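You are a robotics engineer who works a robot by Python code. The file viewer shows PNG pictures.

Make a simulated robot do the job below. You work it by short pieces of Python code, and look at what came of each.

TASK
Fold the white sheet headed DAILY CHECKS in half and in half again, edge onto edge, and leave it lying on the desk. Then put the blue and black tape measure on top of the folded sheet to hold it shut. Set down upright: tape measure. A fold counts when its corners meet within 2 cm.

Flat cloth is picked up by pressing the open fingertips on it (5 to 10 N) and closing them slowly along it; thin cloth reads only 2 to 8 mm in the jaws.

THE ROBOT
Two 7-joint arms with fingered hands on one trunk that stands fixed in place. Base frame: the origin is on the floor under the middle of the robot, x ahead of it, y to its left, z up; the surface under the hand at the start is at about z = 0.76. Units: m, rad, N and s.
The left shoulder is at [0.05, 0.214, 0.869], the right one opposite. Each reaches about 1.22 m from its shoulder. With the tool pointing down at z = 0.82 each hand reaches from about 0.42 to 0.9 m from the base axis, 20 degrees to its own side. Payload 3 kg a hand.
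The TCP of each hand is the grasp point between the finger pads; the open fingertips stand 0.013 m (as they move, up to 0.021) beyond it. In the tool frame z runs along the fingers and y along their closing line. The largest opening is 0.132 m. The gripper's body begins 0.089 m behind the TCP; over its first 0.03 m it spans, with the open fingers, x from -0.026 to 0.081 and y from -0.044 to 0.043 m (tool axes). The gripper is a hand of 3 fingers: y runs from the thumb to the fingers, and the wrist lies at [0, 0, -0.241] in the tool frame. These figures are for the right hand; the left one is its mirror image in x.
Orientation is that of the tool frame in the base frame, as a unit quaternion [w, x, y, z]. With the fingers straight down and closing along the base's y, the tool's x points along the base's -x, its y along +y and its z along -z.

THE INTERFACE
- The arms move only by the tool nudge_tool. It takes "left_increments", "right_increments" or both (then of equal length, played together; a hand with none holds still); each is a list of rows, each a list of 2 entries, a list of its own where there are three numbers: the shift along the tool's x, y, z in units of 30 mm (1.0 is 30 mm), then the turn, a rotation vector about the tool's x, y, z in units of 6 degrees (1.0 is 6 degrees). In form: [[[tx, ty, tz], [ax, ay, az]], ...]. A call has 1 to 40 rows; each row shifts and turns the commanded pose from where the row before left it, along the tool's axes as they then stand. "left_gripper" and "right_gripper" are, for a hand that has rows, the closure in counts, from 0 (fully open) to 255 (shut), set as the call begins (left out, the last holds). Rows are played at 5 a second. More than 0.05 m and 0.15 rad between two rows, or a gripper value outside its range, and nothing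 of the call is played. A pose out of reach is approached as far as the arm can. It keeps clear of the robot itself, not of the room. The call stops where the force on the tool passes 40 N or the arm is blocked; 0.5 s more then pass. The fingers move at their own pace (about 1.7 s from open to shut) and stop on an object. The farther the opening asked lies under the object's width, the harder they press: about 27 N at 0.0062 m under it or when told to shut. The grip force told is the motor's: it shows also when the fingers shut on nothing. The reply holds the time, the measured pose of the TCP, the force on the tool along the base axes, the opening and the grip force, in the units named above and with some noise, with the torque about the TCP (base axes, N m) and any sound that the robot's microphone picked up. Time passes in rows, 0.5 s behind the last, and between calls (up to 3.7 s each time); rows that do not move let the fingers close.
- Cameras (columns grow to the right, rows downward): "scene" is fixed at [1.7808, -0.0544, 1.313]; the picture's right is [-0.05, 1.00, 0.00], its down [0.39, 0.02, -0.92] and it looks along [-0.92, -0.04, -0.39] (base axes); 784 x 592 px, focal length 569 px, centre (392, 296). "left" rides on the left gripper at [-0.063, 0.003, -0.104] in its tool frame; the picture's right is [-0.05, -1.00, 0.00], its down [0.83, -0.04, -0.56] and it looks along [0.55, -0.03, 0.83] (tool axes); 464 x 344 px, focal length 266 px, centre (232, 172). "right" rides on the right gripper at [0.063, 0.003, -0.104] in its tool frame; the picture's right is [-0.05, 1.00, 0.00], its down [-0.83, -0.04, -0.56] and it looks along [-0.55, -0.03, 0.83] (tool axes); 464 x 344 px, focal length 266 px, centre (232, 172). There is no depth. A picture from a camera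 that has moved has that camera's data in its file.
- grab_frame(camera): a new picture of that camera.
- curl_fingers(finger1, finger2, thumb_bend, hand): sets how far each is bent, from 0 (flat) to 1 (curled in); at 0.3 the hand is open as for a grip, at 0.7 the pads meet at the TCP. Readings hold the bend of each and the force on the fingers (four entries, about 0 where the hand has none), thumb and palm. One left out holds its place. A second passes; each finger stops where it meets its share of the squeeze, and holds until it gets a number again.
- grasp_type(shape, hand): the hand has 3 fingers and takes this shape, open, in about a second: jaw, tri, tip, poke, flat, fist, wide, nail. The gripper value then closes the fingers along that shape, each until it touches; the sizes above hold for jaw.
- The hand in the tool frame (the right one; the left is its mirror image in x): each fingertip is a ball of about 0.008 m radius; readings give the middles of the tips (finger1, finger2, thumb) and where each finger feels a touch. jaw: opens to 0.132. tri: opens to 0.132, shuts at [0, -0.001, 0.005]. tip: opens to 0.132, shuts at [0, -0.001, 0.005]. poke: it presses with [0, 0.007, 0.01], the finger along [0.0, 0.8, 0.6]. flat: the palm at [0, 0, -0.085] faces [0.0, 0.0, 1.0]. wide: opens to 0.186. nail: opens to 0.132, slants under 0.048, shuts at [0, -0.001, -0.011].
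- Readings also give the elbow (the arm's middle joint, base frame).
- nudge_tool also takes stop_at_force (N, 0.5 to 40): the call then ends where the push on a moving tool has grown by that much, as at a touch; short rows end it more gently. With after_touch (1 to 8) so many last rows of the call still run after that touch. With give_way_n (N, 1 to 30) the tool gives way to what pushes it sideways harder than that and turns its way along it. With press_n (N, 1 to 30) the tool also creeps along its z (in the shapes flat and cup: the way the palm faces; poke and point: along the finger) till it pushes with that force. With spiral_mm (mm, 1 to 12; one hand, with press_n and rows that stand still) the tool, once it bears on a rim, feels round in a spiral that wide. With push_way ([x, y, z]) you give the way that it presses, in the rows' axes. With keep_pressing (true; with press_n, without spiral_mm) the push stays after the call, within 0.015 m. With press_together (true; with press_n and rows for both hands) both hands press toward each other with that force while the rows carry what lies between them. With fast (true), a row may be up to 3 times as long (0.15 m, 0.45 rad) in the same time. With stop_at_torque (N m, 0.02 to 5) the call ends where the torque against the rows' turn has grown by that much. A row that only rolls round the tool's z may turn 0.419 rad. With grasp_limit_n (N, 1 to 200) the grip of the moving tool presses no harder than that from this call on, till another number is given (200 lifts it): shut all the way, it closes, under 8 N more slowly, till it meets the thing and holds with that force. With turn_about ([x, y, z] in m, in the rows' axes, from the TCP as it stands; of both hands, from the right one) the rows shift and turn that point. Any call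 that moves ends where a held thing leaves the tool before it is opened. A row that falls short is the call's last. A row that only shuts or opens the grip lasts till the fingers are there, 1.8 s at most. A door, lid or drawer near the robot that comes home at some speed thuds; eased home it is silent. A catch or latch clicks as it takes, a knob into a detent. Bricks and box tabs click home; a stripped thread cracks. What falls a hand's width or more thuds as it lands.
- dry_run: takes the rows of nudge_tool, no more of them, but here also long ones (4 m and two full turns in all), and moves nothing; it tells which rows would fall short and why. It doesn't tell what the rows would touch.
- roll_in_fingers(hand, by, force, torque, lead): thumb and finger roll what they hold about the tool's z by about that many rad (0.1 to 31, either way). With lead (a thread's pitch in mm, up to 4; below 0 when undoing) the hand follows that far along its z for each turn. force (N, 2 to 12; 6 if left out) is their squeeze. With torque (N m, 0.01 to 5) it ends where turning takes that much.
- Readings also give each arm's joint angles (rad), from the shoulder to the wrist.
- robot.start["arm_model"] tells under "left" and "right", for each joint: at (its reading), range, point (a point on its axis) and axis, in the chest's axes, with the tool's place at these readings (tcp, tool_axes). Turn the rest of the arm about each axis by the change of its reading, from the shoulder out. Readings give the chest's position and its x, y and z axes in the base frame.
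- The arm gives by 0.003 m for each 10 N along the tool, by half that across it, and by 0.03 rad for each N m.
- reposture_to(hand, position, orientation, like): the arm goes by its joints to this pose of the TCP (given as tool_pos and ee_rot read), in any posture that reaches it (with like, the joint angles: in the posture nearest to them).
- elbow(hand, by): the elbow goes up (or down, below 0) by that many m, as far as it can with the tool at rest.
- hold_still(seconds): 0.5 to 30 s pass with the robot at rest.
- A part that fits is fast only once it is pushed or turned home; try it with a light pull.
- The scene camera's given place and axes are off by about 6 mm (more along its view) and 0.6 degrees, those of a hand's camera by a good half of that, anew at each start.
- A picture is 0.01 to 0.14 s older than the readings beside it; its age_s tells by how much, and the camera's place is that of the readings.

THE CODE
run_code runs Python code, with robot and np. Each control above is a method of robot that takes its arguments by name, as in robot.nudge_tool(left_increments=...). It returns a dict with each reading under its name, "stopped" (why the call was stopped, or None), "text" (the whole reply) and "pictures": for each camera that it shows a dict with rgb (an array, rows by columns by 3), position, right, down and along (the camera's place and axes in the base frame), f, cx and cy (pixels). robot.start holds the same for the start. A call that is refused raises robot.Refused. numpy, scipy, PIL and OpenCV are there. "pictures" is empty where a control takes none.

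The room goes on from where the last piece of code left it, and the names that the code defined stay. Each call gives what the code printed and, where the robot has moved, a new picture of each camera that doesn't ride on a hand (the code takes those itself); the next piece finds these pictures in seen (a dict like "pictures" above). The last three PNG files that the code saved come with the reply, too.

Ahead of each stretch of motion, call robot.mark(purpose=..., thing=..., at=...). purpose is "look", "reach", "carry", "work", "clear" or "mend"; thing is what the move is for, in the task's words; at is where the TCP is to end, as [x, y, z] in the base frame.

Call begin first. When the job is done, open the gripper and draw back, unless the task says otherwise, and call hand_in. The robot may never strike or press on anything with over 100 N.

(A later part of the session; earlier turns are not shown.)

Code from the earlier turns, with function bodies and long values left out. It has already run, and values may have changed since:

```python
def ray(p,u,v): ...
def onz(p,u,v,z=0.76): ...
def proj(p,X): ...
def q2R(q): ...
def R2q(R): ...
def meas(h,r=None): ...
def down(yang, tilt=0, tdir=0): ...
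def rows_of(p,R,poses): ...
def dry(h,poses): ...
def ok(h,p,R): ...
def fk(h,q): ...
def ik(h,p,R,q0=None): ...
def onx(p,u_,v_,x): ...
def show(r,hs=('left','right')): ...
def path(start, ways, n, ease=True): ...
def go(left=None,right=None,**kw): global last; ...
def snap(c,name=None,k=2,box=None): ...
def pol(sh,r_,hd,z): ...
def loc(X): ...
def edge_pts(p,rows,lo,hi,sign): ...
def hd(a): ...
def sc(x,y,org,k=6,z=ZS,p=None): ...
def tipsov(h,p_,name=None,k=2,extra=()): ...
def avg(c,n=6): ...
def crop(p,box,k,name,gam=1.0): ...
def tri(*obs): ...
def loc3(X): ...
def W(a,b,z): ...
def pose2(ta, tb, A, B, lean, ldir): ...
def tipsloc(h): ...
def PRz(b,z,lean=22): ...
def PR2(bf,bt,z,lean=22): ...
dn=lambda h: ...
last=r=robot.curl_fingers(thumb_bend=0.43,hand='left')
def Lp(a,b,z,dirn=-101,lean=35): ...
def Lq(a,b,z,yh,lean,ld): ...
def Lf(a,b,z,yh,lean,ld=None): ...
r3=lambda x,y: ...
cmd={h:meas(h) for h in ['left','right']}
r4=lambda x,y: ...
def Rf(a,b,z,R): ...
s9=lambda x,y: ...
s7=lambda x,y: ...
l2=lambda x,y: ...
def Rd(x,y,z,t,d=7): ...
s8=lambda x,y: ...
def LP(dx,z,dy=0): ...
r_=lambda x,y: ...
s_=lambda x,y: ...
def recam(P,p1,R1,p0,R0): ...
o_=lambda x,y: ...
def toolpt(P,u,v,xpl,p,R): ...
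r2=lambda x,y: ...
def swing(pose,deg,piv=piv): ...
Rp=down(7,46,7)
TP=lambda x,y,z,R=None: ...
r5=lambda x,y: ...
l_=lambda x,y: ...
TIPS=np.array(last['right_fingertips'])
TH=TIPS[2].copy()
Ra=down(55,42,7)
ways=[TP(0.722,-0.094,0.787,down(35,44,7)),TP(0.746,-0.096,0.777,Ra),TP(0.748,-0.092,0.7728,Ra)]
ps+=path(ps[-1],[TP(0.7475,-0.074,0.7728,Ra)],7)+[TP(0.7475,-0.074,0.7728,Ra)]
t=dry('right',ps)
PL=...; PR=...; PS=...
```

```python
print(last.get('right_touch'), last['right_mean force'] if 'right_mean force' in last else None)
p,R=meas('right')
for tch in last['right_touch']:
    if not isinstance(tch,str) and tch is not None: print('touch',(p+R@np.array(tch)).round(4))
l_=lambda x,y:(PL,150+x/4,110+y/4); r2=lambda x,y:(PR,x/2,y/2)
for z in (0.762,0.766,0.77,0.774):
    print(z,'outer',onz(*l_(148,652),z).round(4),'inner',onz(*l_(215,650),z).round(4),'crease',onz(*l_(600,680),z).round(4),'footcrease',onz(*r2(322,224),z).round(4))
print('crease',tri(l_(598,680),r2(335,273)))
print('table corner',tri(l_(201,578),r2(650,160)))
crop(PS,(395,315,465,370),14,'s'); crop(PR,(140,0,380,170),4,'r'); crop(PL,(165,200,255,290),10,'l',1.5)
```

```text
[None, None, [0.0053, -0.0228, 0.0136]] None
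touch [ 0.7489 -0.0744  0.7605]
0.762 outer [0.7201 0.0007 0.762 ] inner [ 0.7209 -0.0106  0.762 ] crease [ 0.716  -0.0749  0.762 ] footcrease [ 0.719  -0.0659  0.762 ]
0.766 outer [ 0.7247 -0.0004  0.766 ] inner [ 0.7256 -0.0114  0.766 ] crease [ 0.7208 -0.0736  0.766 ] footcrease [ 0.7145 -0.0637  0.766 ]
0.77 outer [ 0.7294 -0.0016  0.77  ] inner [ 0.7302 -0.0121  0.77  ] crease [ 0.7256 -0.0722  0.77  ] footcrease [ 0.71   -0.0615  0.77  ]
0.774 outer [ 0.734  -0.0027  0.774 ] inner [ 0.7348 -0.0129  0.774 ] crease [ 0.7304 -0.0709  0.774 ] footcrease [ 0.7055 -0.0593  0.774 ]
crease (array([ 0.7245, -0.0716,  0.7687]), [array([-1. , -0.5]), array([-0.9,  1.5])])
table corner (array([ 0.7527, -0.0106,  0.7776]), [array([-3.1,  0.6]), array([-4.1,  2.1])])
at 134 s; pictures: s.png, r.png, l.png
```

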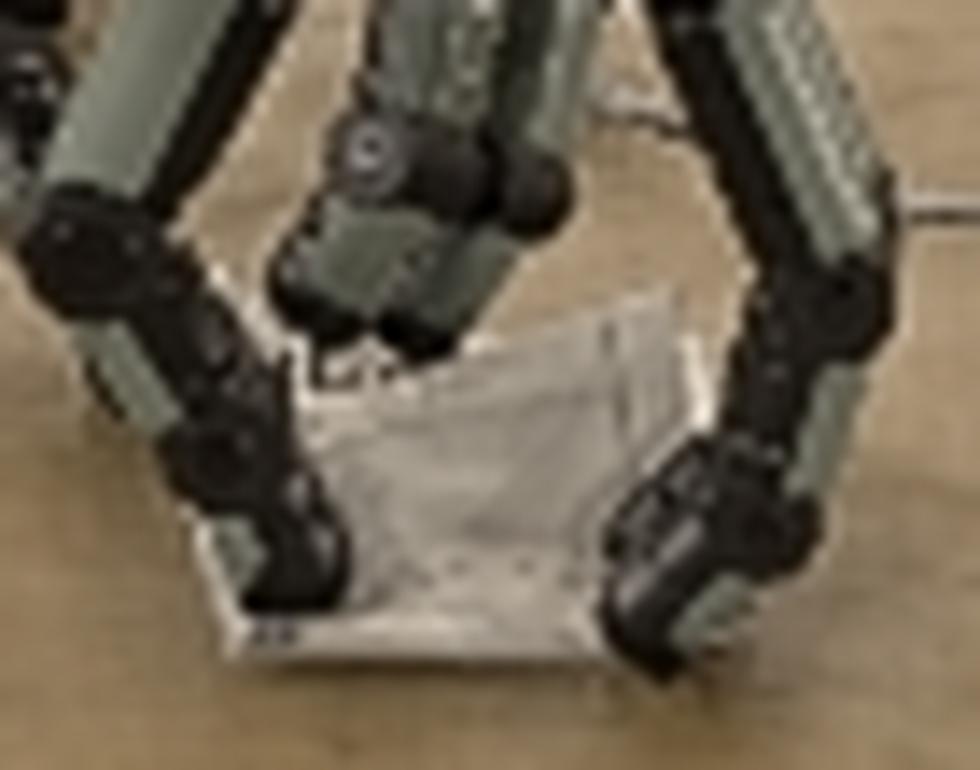

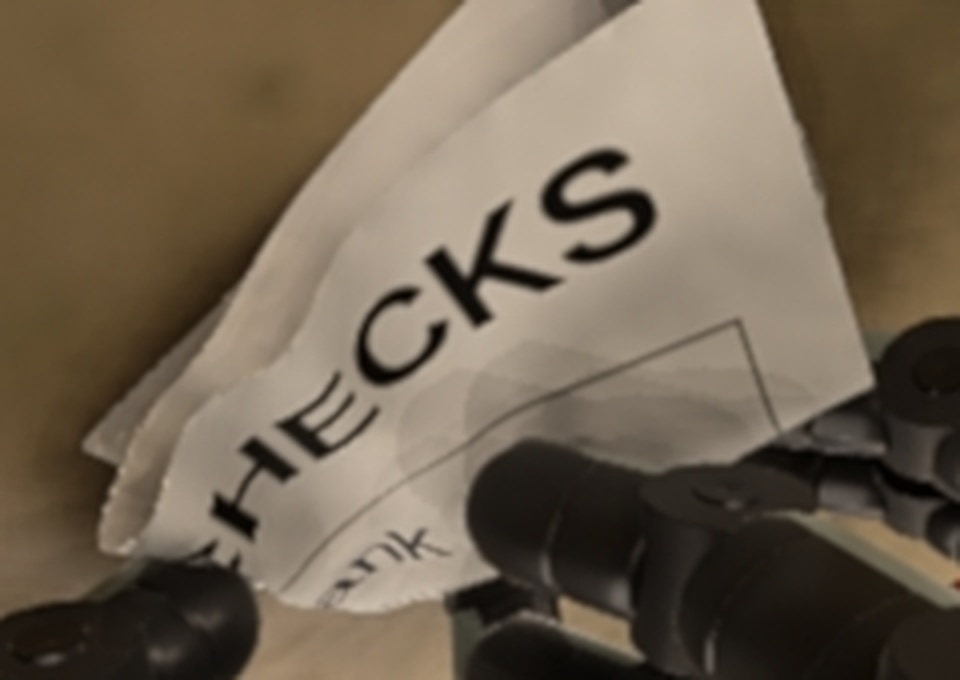

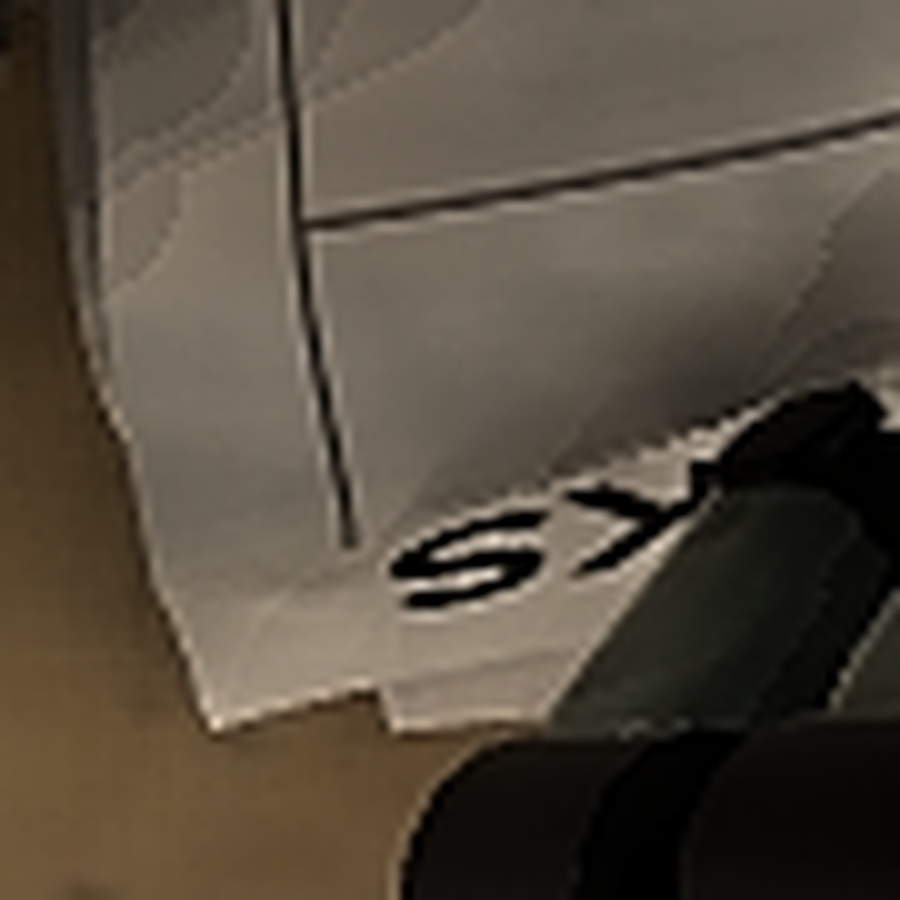

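```python
r4=lambda x,y:(PR,140+x/4,y/4); l10=lambda x,y:(PL,165+x/10,200+y/10)
def isect(a,b,c,d):
    a,b,c,d=map(np.array,(a,b,c,d)); t=np.linalg.solve(np.c_[b-a,c-d],c-a); return a+t[0]*(b-a)
q=isect((803,135.),(755,0.),(500,88.),(640,0.)); print(q)
for cand in ((393,733),(385,680),(213,728)):
    print(cand,tri(r4(*q),l10(*cand)))
for z in (0.762,0.766,0.77,0.774): print(z,onz(*r4(*q),z).round(4), onz(*r4(465,0),z).round(4))
print('S centre',tri(r4(598,205),l10(468,560)))
print('ridge',tri(r4(873,385),(PS,395+680/14,315+290/14)))
print('foot hidden?',proj(PR,np.array([0.7195,0.0015,0.761])))
```

```text
[733.9933 -59.0815]
(393, 733) (array([ 0.7207, -0.0045,  0.7655]), [array([-21.9,  14.3]), array([-10.5,   3.5])])
(385, 680) (array([ 0.7233, -0.0037,  0.7634]), [array([-21.8,  14.2]), array([-10.7,   3.5])])
(213, 728) (array([0.7228, 0.0019, 0.7649]), [array([-4.8,  2.8]), array([-2.3,  0.8])])
0.762 [0.727  0.0051 0.762 ] [ 0.7112 -0.0163  0.762 ]
0.766 [0.7221 0.0031 0.766 ] [ 0.7072 -0.0171  0.766 ]
0.77 [0.7171 0.001  0.77  ] [ 0.7031 -0.0178  0.77  ]
0.774 [ 0.7121 -0.001   0.774 ] [ 0.6991 -0.0186  0.774 ]
S centre (array([ 0.739 , -0.0156,  0.765 ]), [array([-3.2,  2.1]), array([-2.2,  0.3])])
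ridge (array([ 0.7598, -0.0014,  0.7901]), [array([ 1.8, -0.8]), array([-0.4,  0.1])])
foot hidden? [308.7856 -26.0392]
at 134 s; pictures: none, as the robot has not moved
```

```python
cmd['right']=meas('right')
TIPS=np.array([[0.012,0.0245,0.005],[-0.012,0.0245,0.005],[0,-0.025,0.0045]]); TH=TIPS[2].copy()
ways=[TP(0.7478,-0.0755,0.7718,down(62,42,7)),TP(0.748,-0.073,0.7715,down(70,42,7)),TP(0.748,-0.071,0.7715,down(79,42,7))]
for w in ways: print((w[0]+TIPS@w[1].T).round(4).tolist())
ps=path(cmd['right'],ways,10)+[ways[-1]]
t=dry('right',ps); print(t[:400])
if 'short' not in t:
    robot.mark(purpose='mend',thing='white sheet headed DAILY CHECKS',at=ps[-1][0].round(4).tolist())
    go(right=ps,right_gripper=194); show(last,['left']); print(last.get('right_touch'))
    robot.grab_frame(camera='scene')
    PR=avg('right',4); PL=avg('left',4); PS=avg('scene',4)
    crop(PR,(100,0,400,200),3,'r',1.0); crop(PL,(150,110,350,344),4,'l'); crop(PS,(395,315,465,370),14,'s')
```

```text
[[0.756, -0.0267, 0.7838], [0.7722, -0.0386, 0.797], [0.7478, -0.0755, 0.7718]]
[[0.751, -0.0227, 0.779], [0.7681, -0.0316, 0.7933], [0.748, -0.073, 0.7715]]
[[0.745, -0.0202, 0.7737], [0.7627, -0.0255, 0.789], [0.748, -0.071, 0.7715]]
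every row is in reach
right fingertips at the last pose, as now bent (base frame): [[0.745, -0.023, 0.772], [0.763, -0.03, 0.787], [0.748, -0.066, 0.772]]
t 136.0 stopped None
right pos [0.7478, -0.0466, 0.781] F [0.7, 0.4, 2.1] T [-0.04, -0.01, -0.01] w 0.0314 g 0.0 ff [0.0, 0.0, 0.1, 0.0, 2.1, 0.0]
  tips [[0.7448, -0.0214, 0.7746], [0.7629, -0.0272, 0.7897], [0.7484, -0.0715, 0.7712]] bend [0.61, 0.61, 0.6]
t 136.0 stopped None
left pos [0.81, -0.0291, 0.7766] F [-2.1, 0.4, 18.8] T [-0.45, 0.07, -0.07] w 0.0331 g 0.1 ff [0.0, 0.0, 0.1, 0.0, 4.8, 0.0]
  tips [[0.8236, -0.0043, 0.7737], [0.8, -0.0035, 0.7713], [0.8087, -0.0534, 0.7718]] bend [0.6, 0.6, 0.6]
[None, None, [0.0049, -0.0294, 0.0149]]
at 136 s; pictures: scene, r.png, l.png, s.png
```

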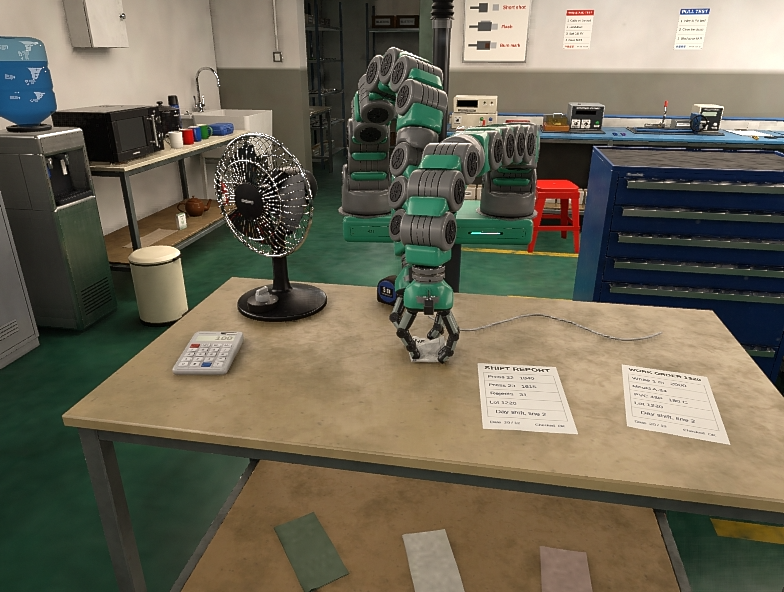

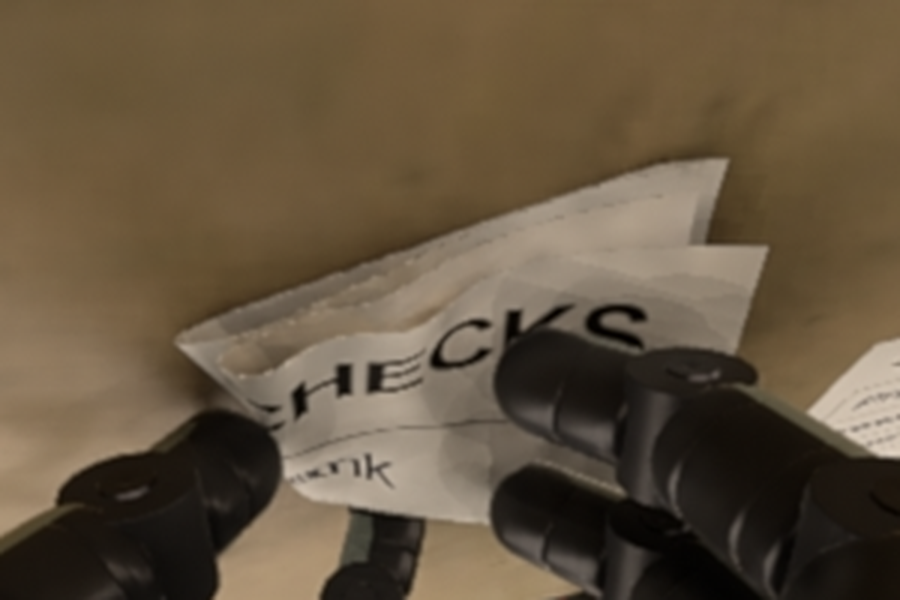

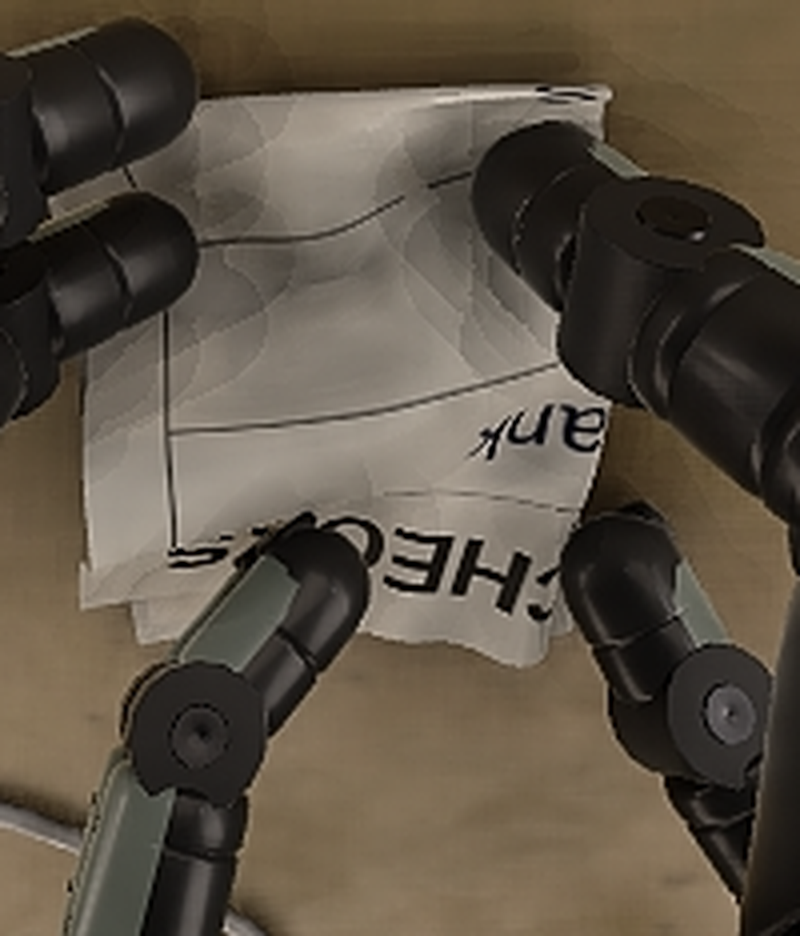

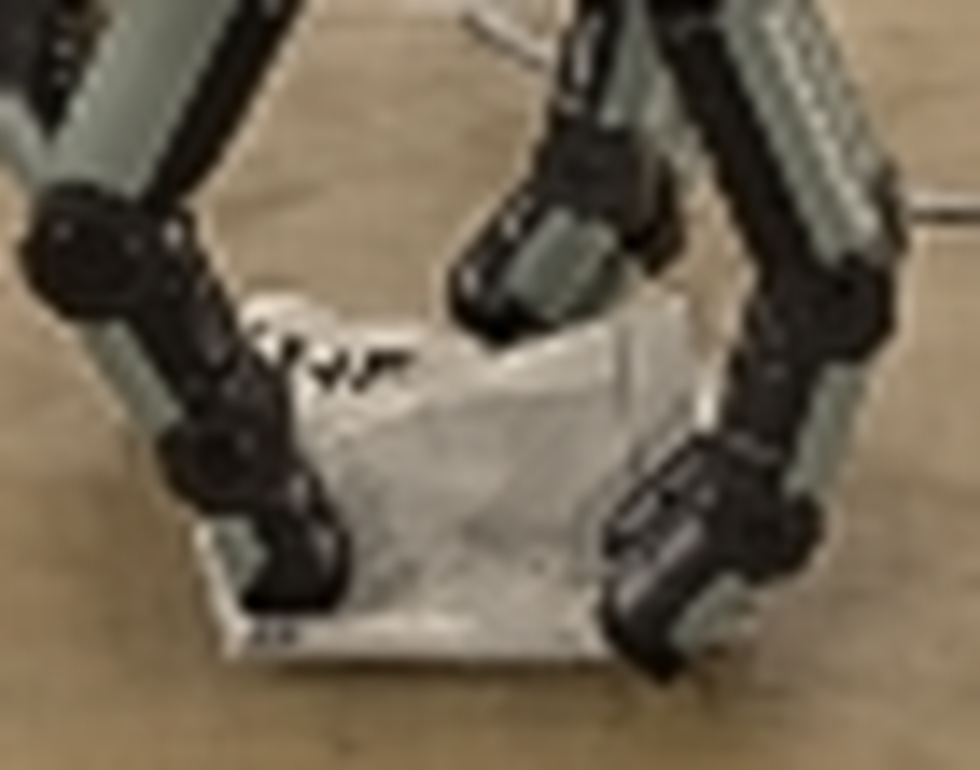

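```python
crop(PR,(270,35,370,125),10,'r',1.4); crop(PL,(160,235,220,285),16,'l',1.4)
r3=lambda x,y:(PR,100+x/3,y/3); l_=lambda x,y:(PL,150+x/4,110+y/4)
print('outer',tri(r3(768,246),l_(80,608))); print('foot',tri(r3(728,158),l_(138,643)))
for z in (0.761,0.764):
    print(z,'outer',onz(*r3(768,246),z).round(4),onz(*l_(80,608),z).round(4),'foot',onz(*r3(728,158),z).round(4),onz(*l_(138,643),z).round(4),'inner',onz(*r3(700,190),z).round(4),'fc',onz(*r3(176,342),z).round(4),onz(*l_(570,632),z).round(4))
print('hc',tri(r3(222,365),l_(535,664)))
```

```text
outer (array([0.7341, 0.0108, 0.7668]), [array([-4.1, -0.2]), array([-2.3,  1.2])])
foot (array([0.7202, 0.0039, 0.7611]), [array([-4.5,  0.1]), array([-2.1,  1. ])])
0.761 outer [0.7471 0.0186 0.761 ] [0.7289 0.0113 0.761 ] foot [0.7212 0.0059 0.761 ] [0.721  0.0024 0.761 ] inner [0.7263 0.0035 0.761 ] fc [ 0.7233 -0.0671  0.761 ] [ 0.726  -0.0691  0.761 ]
0.764 outer [0.7411 0.0157 0.764 ] [0.7322 0.0103 0.764 ] foot [0.7166 0.0036 0.764 ] [0.7245 0.0016 0.764 ] inner [0.7213 0.0014 0.764 ] fc [ 0.7185 -0.0656  0.764 ] [ 0.7293 -0.0682  0.764 ]
hc (array([ 0.7242, -0.0624,  0.7659]), [array([-1. ,  0.6]), array([-0.7, -0.2])])
at 136 s; pictures: r.png, l.png
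```

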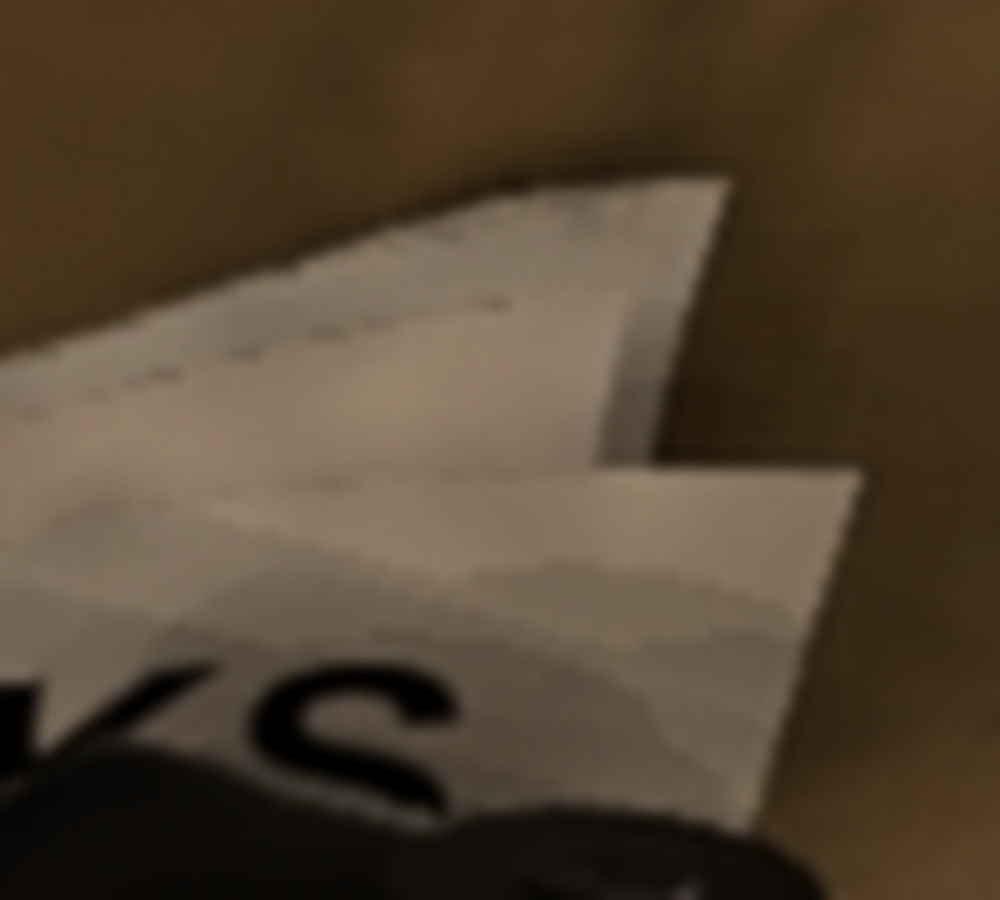

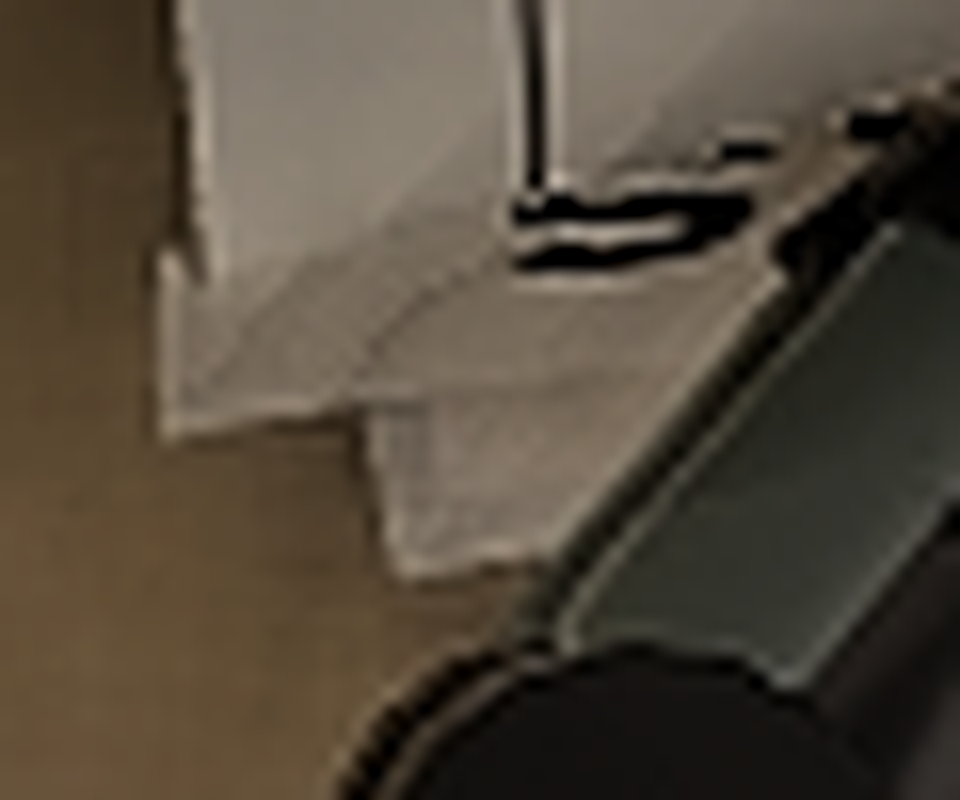

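```python
cmd['right']=meas('right')
TIPS=np.array([[0.012,0.0225,0.005],[-0.012,0.0225,0.005],[0,-0.023,0.0045]]); TH=TIPS[2].copy()
ways=[TP(0.7478,-0.0715,0.7725,down(84,42,7)),TP(0.7465,-0.0715,0.7735,down(89,42,7))]
for w in ways: print((w[0]+TIPS@w[1].T).round(4).tolist())
ps=path(cmd['right'],ways,6)
t=dry('right',ps); print(t[:400])
if 'short' not in t:
    robot.mark(purpose='work',thing='white sheet headed DAILY CHECKS',at=ps[-1][0].round(4).tolist())
    go(right=ps,right_gripper=202)
    go(right=[cmd['right']]*5,press_n=13,push_way=dn('right'),keep_pressing=True); show(last,['left']); print(last.get('right_touch'),last['right_mean force'])
    robot.grab_frame(camera='scene')
    PR=avg('right',4); PL=avg('left',4); PS=avg('scene',4)
    crop(PR,(100,0,400,200),3,'r',1.2); crop(PL,(150,110,350,344),4,'l'); crop(PS,(395,315,465,370),14,'s')
```

```text
[[0.7413, -0.0249, 0.7712], [0.7592, -0.0281, 0.7868], [0.7478, -0.0715, 0.7725]]
[[0.737, -0.0256, 0.7694], [0.755, -0.0267, 0.7853], [0.7465, -0.0715, 0.7735]]
every row is in reach
right fingertips at the last pose, as now bent (base frame): [[0.737, -0.024, 0.768], [0.755, -0.026, 0.784], [0.747, -0.074, 0.771]]
t 137.7 stopped None
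right pos [0.7436, -0.0479, 0.7797] F [0.2, 1.2, 7.8] T [0.15, 0.02, 0.0] w 0.0189 g 1.1 ff [6.7, 0.0, 0.0, 0.0, 0.0, 0.0]
  tips [[0.7376, -0.0297, 0.7701], [0.7552, -0.0315, 0.785], [0.7466, -0.0664, 0.7749]] bend [0.65, 0.65, 0.64]
t 139.1 stopped None
right pos [0.7444, -0.0475, 0.7793] F [2.1, 1.1, 14.1] T [0.26, -0.01, -0.02] w 0.0175 g 0.8 ff [13.8, 0.0, 0.1, 0.1, 0.0, 0.1]
  tips [[0.7386, -0.0312, 0.7695], [0.7565, -0.0319, 0.7847], [0.7476, -0.0656, 0.7748]] bend [0.65, 0.65, 0.65]
t 139.1 stopped None
left pos [0.81, -0.0291, 0.7766] F [-2.0, 0.8, 17.6] T [-0.42, 0.04, -0.07] w 0.0327 g 0.0 ff [0.0, 0.1, 0.0, 0.1, 4.5, 0.0]
  tips [[0.8236, -0.0043, 0.7736], [0.8, -0.0035, 0.7713], [0.8087, -0.0534, 0.7718]] bend [0.6, 0.6, 0.6]
[[0.0161, 0.0153, 0.0141], None, None] [1.54, 0.67, 11.94]
at 139 s; pictures: scene, r.png, l.png, s.png
```

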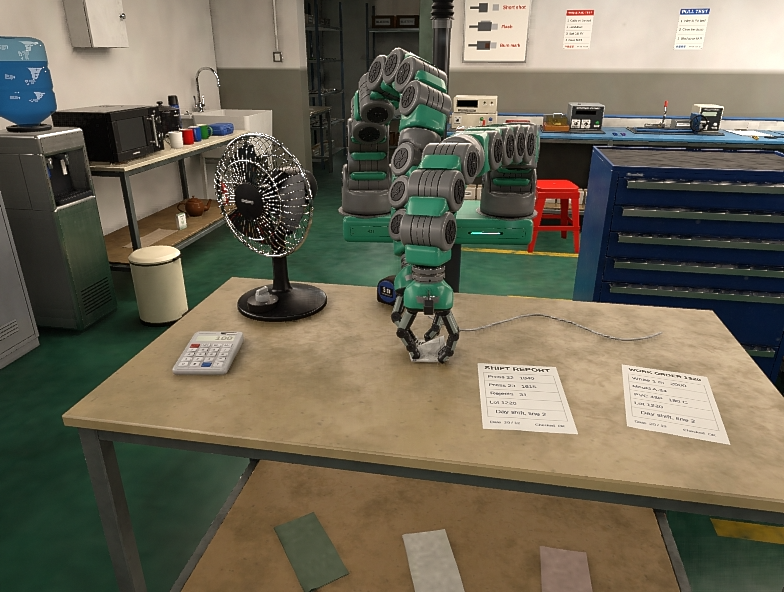

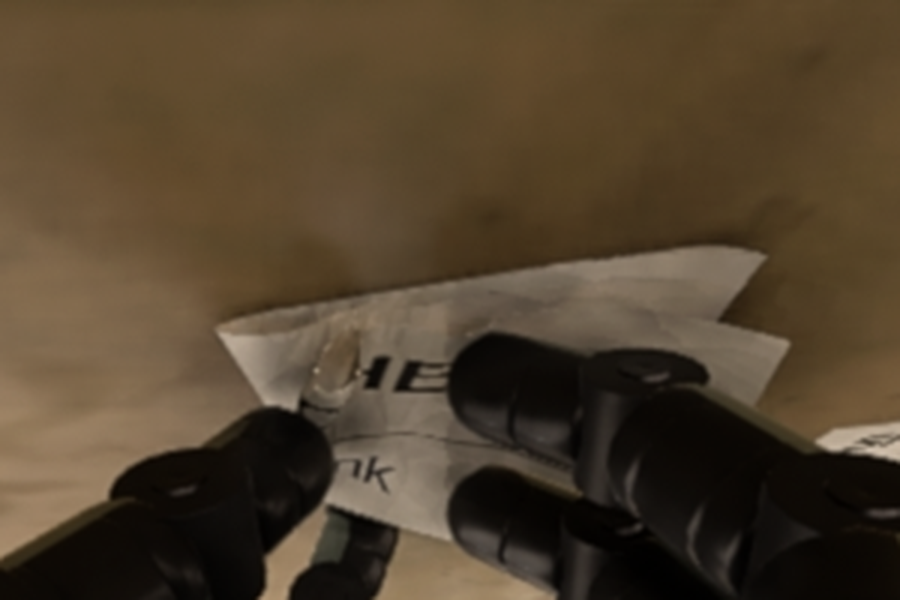

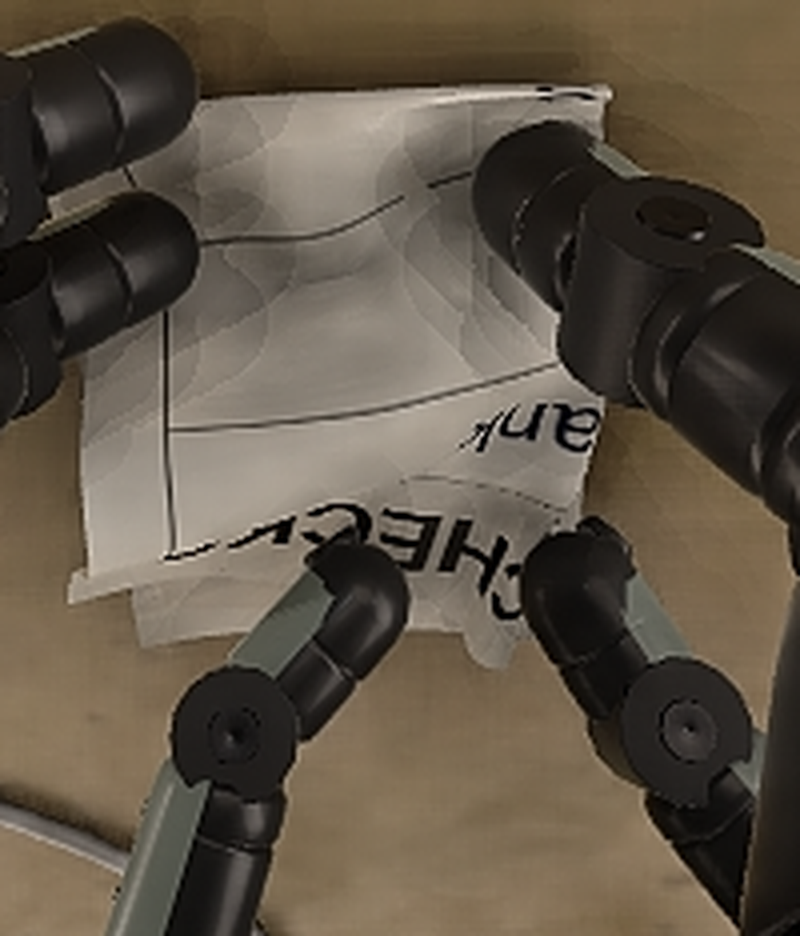

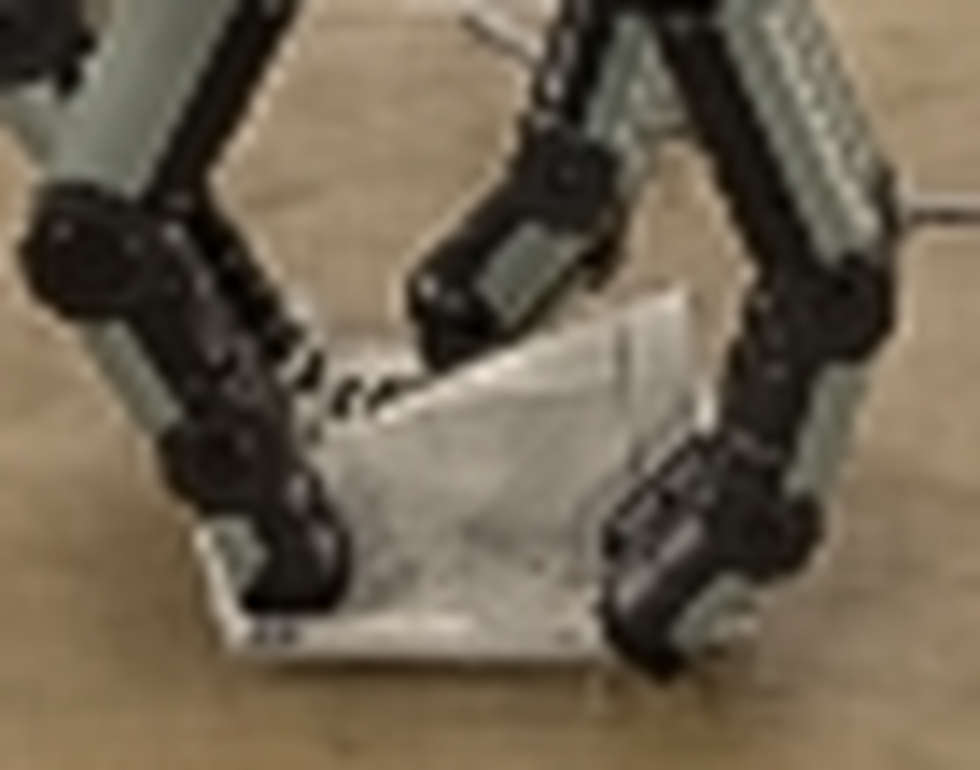

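```python
r3=lambda x,y:(PR,100+x/3,y/3); l_=lambda x,y:(PL,150+x/4,110+y/4)
print('outer',tri(r3(790,342),l_(68,603))); print('foot',tri(r3(767,257),l_(142,648)))
cmd['right']=meas('right')
TIPS=np.array([[0.012,0.0245,0.005],[-0.012,0.0245,0.005],[0,-0.025,0.0045]]); TH=TIPS[2].copy()
ways=[TP(0.7478,-0.077,0.7745,down(84,42,7)),TP(0.748,-0.077,0.7722,down(81,42,7))]
for w in ways: print((w[0]+TIPS@w[1].T).round(4).tolist())
ps=[ways[0]]+path(ways[0],ways[1:],3)+[ways[-1]]
robot.mark(purpose='mend',thing='white sheet headed DAILY CHECKS',at=ps[-1][0].round(4).tolist())
go(right=ps,right_gripper=194); show(last,['left']); print(last.get('right_touch'))
robot.grab_frame(camera='scene')
PR=avg('right',4); PL=avg('left',4); PS=avg('scene',4)
crop(PR,(100,0,400,200),3,'r',1.2); crop(PL,(150,110,350,344),4,'l'); crop(PS,(395,315,465,370),14,'s')
```

```text
outer (array([0.736 , 0.0113, 0.767 ]), [array([-1. , -0.3]), array([-0.6,  0.4])])
foot (array([0.7202, 0.0022, 0.7617]), [array([-1.5, -0.3]), array([-0.7,  0.5])])
[[0.7415, -0.0265, 0.7738], [0.7594, -0.0297, 0.7894], [0.7478, -0.077, 0.7745]]
[[0.7437, -0.0263, 0.7732], [0.7615, -0.0307, 0.7887], [0.748, -0.077, 0.7722]]
t 140.6 stopped None
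right pos [0.7458, -0.0534, 0.7776] F [-0.7, 0.5, 5.2] T [-0.08, -0.02, 0.0] w 0.0322 g 0.1 ff [0.1, 0.1, 0.1, 0.1, 4.8, 0.1]
  tips [[0.742, -0.0275, 0.7705], [0.7609, -0.0319, 0.7864], [0.7453, -0.0763, 0.7714]] bend [0.6, 0.6, 0.61]
t 140.6 stopped None
left pos [0.81, -0.0291, 0.7766] F [-2.2, 0.6, 17.1] T [-0.42, 0.09, -0.07] w 0.033 g 0.0 ff [0.0, 0.0, 0.0, 0.0, 4.8, 0.0]
  tips [[0.8236, -0.0043, 0.7737], [0.8, -0.0035, 0.7714], [0.8087, -0.0534, 0.7717]] bend [0.6, 0.6, 0.6]
[None, None, [0.0048, -0.0254, 0.0132]]
at 141 s; pictures: scene, r.png, l.png, s.png
```

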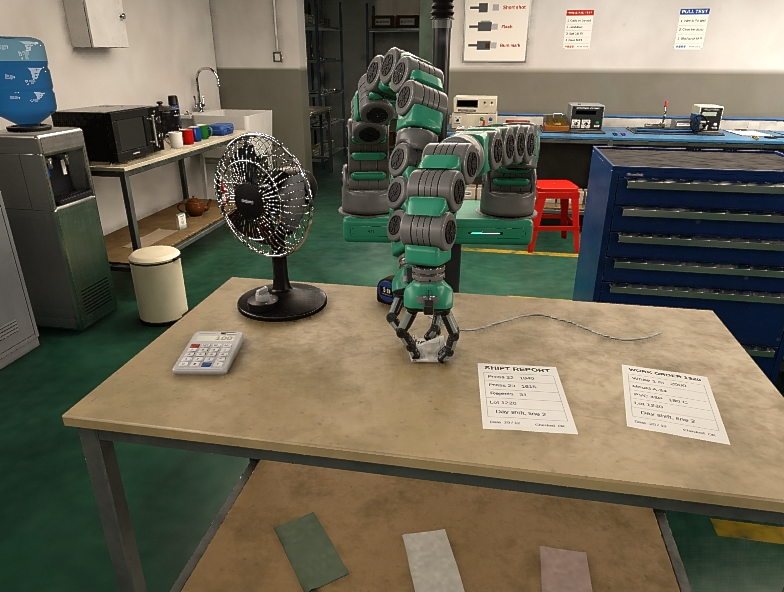

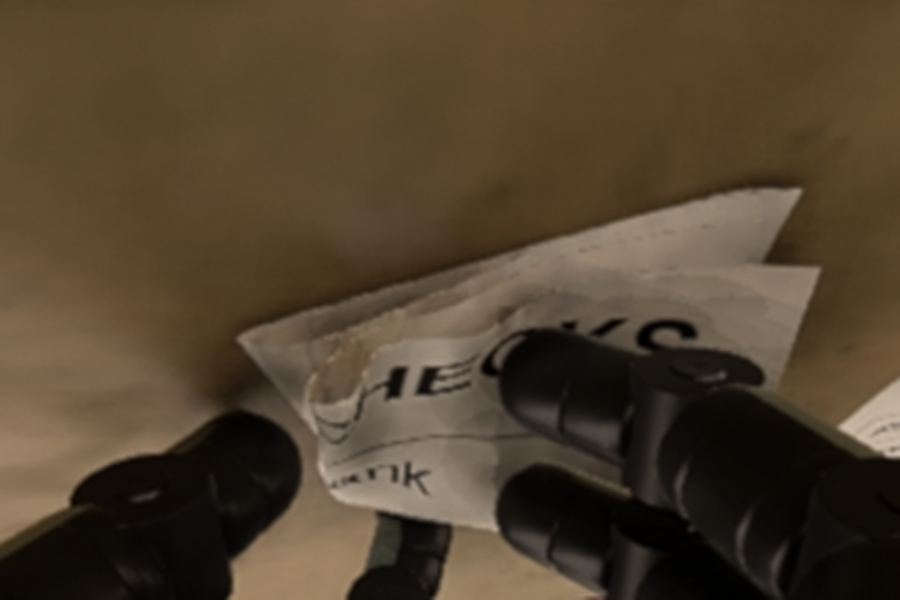

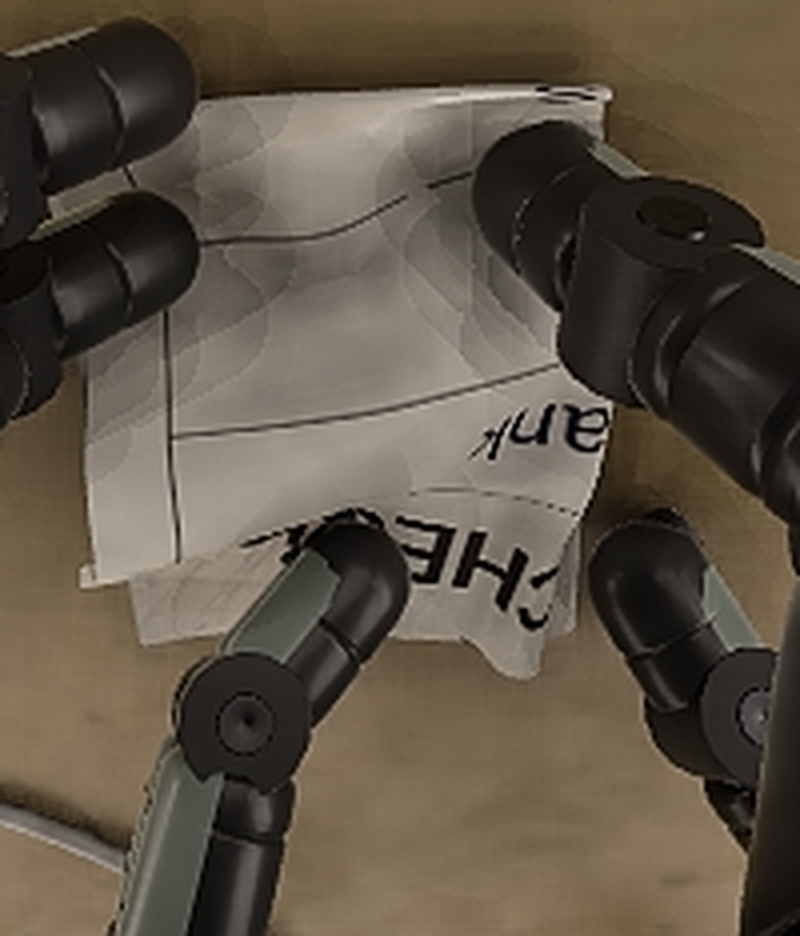

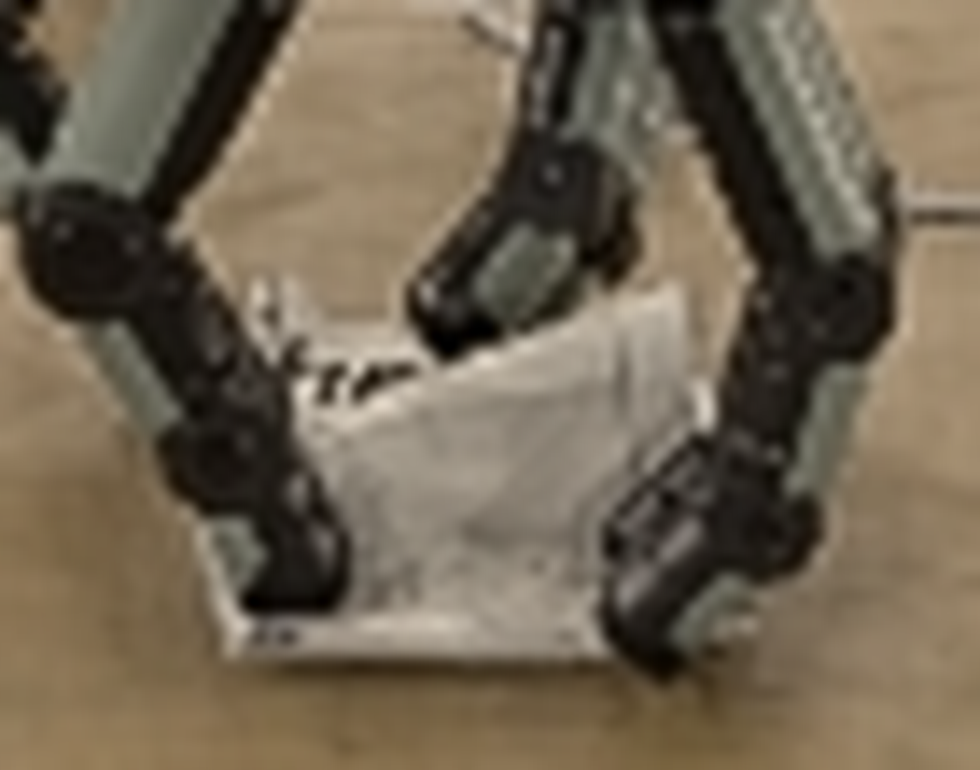

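```python
cmd['right']=meas('right')
TIPS=np.array(last['right_fingertips']); F1=TIPS[0].copy()
FP=lambda x,y,z,R:(np.array([x,y,z])-R@F1,R)
ways=[FP(0.7375,-0.032,0.7712,down(87,42,7))]
for w in ways: print((w[0]+TIPS@w[1].T).round(4).tolist())
ps=path(cmd['right'],ways,5)
robot.mark(purpose='work',thing='white sheet headed DAILY CHECKS',at=ps[-1][0].round(4).tolist())
go(right=ps)
go(right=[cmd['right']]*5,press_n=14,push_way=dn('right'),keep_pressing=True); show(last,['left']); print(last.get('right_touch'),last['right_mean force'])
robot.grab_frame(camera='scene')
PR=avg('right',4); PL=avg('left',4); PS=avg('scene',4)
crop(PR,(100,0,400,200),3,'r',1.2); crop(PL,(150,110,350,344),4,'l'); crop(PS,(395,315,465,370),14,'s')
```

```text
[[0.7375, -0.032, 0.7712], [0.7565, -0.0341, 0.7875], [0.7443, -0.0803, 0.7751]]
t 142.1 stopped None
right pos [0.744, -0.0577, 0.7785] F [0.4, 0.8, 3.5] T [0.07, -0.02, 0.02] w 0.0334 g 10.6 ff [2.7, 0.0, 0.0, 0.0, 0.0, 0.1]
  tips [[0.7388, -0.0317, 0.7701], [0.7568, -0.0363, 0.7842], [0.7459, -0.082, 0.7726]] bend [0.6, 0.62, 0.6]
t 143.7 stopped None
right pos [0.7438, -0.0581, 0.7782] F [-1.6, -4.4, 12.5] T [0.22, 0.04, 0.03] w 0.0303 g 0.2 ff [12.4, 0.0, 0.0, 0.0, 0.0, 0.0]
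  tips [[0.7374, -0.0354, 0.7701], [0.7567, -0.0358, 0.785], [0.7457, -0.0824, 0.7721]] bend [0.62, 0.61, 0.61]
t 143.7 stopped None
left pos [0.8119, -0.0306, 0.7745] F [-1.5, -0.7, 17.4] T [-0.27, 0.07, -0.03] w 0.0332 g 0.9 ff [0.1, 0.0, 0.0, 0.1, 2.9, 0.0]
  tips [[0.8253, -0.0103, 0.7719], [0.8019, -0.005, 0.7694], [0.8112, -0.0546, 0.7708]] bend [0.62, 0.6, 0.6]
[[0.016, 0.0201, 0.0125], None, None] [0.41, -2.32, 11.8]
at 144 s; pictures: scene, r.png, l.png, s.png
```

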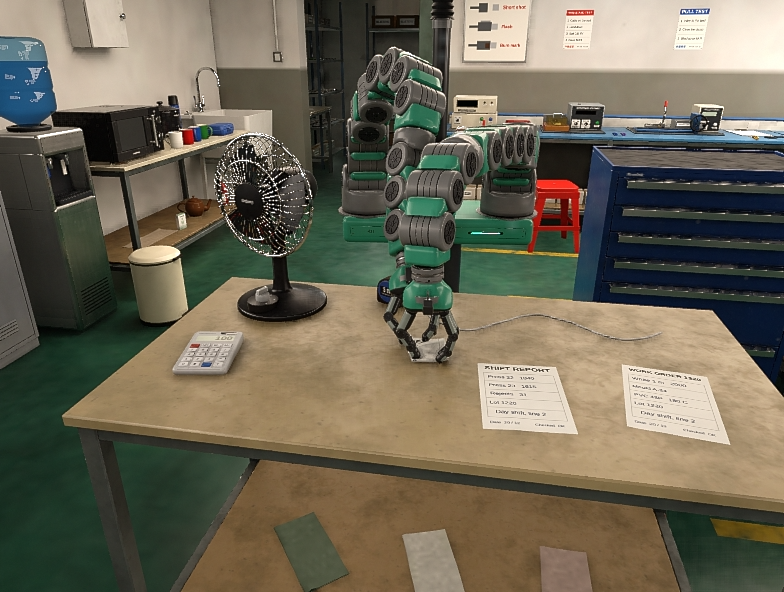

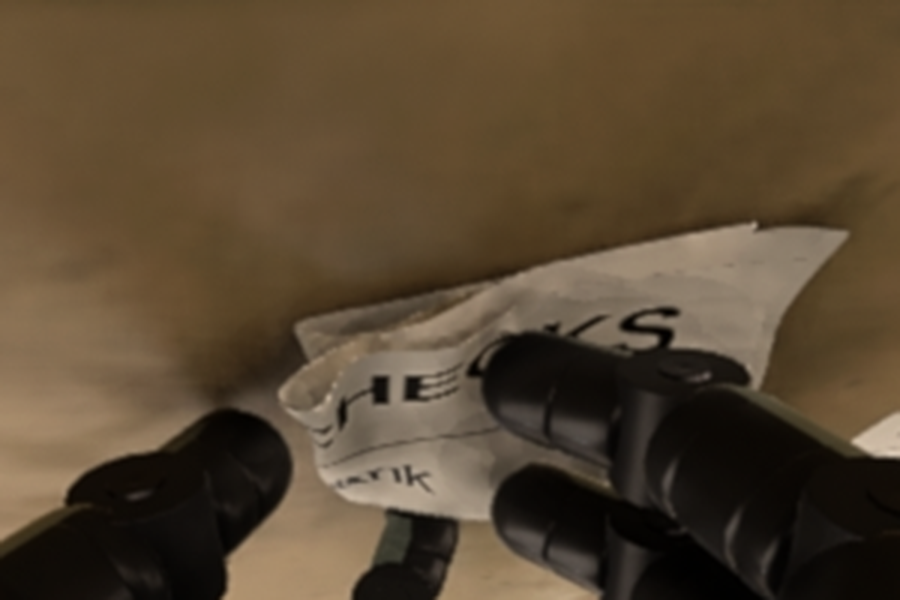

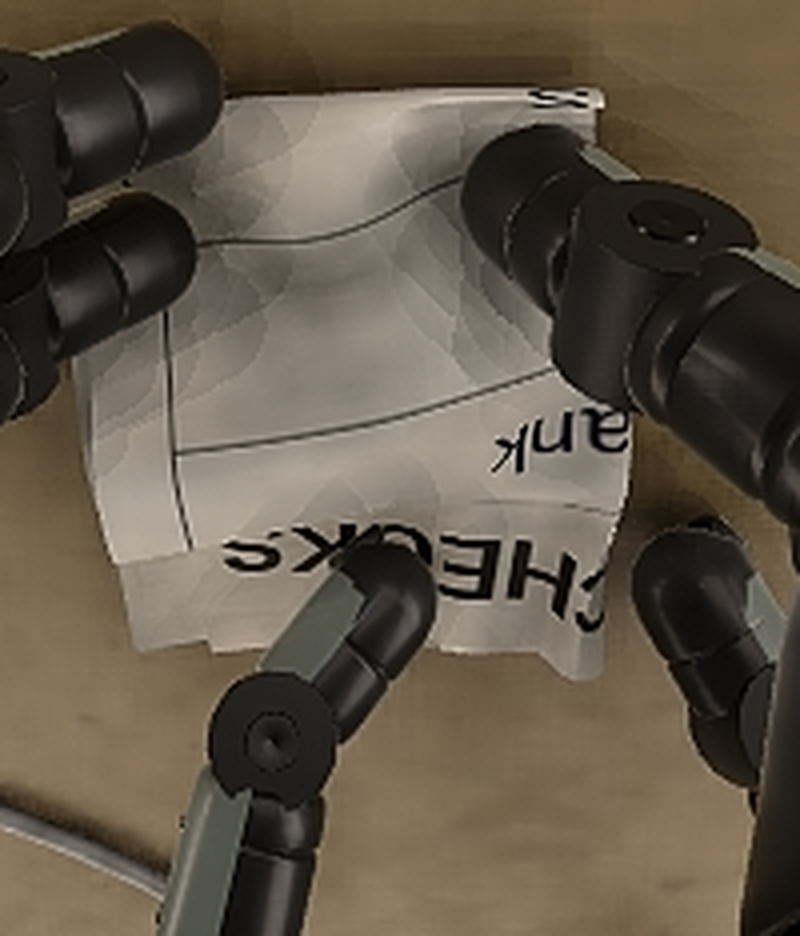

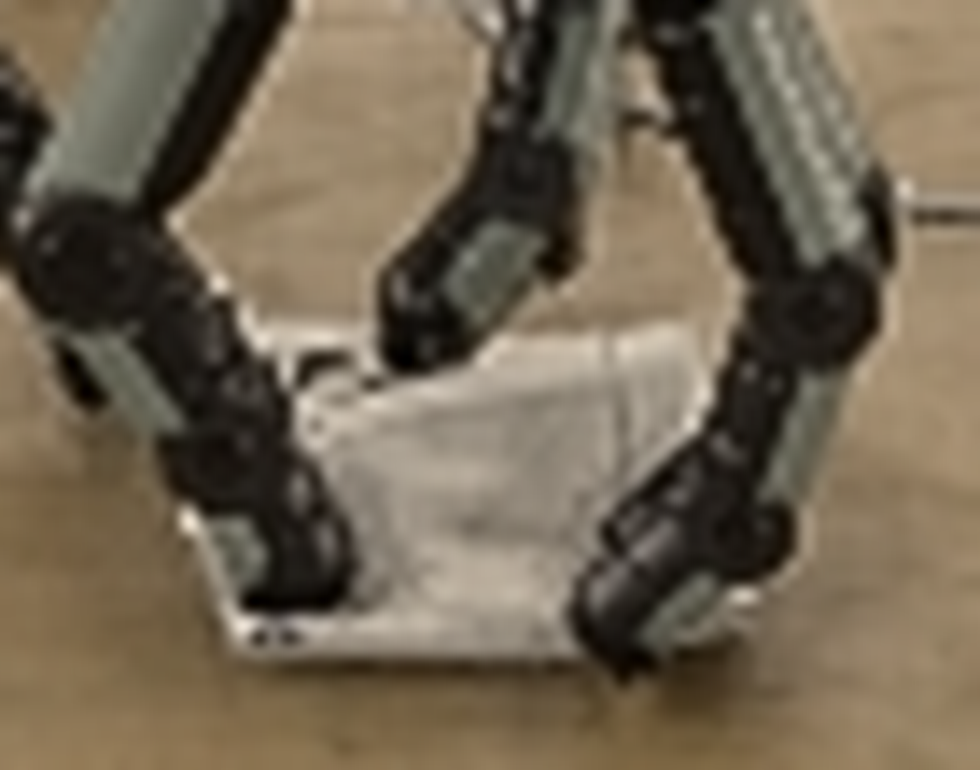

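```python
r3=lambda x,y:(PR,100+x/3,y/3); l_=lambda x,y:(PL,150+x/4,110+y/4)
print('inner',tri(r3(755,223),l_(210,652))); print('foot',tri(r3(848,233),l_(138,650)))
p,R=meas('right'); cmd['right']=(p-np.array([0,0,0.003]),R)   # the aim lies under the pressed pose
TIPS=np.array([[0.012,0.0245,0.005],[-0.012,0.0245,0.005],[0,-0.025,0.0045]]); TH=TIPS[2].copy()
ways=[TP(0.7465,-0.0815,0.7735,down(83,42,7)),TP(0.748,-0.0735,0.7722,down(79.5,42,7))]
ps=[ways[0]]+path(ways[0],ways[1:],5)+[ways[-1]]
robot.mark(purpose='mend',thing='white sheet headed DAILY CHECKS',at=ps[-1][0].round(4).tolist())
go(right=ps); show(last,['left']); print(last.get('right_touch'))
robot.grab_frame(camera='scene')
PR=avg('right',4); PL=avg('left',4); PS=avg('scene',4)
crop(PR,(100,0,400,200),3,'r',1.2); crop(PL,(150,110,350,344),4,'l'); crop(PS,(395,315,465,370),14,'s')
```

```text
inner (array([ 0.7172, -0.0088,  0.7586]), [array([-2.8, -0.3]), array([-1.4,  0.7])])
foot (array([0.7193, 0.0031, 0.7607]), [array([-3.6, -0.6]), array([-1.7,  1.1])])
t 145.3 stopped None
right pos [0.7479, -0.05, 0.7792] F [0.0, -0.4, 3.5] T [-0.07, 0.01, -0.01] w 0.0311 g 0.1 ff [0.1, 0.0, 0.0, 0.0, 2.3, 0.0]
  tips [[0.7447, -0.023, 0.7732], [0.7627, -0.0294, 0.7874], [0.7476, -0.0739, 0.7714]] bend [0.6, 0.61, 0.61]
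t 145.3 stopped None
left pos [0.8119, -0.0306, 0.7745] F [-1.3, -0.8, 17.1] T [-0.28, 0.12, -0.07] w 0.0332 g 0.5 ff [0.0, 0.0, 0.0, 0.1, 2.8, 0.1]
  tips [[0.8253, -0.0103, 0.7719], [0.8019, -0.005, 0.7694], [0.8112, -0.0546, 0.7708]] bend [0.62, 0.6, 0.6]
[None, None, [0.0051, -0.0281, 0.0149]]
at 145 s; pictures: scene, r.png, l.png, s.png
```

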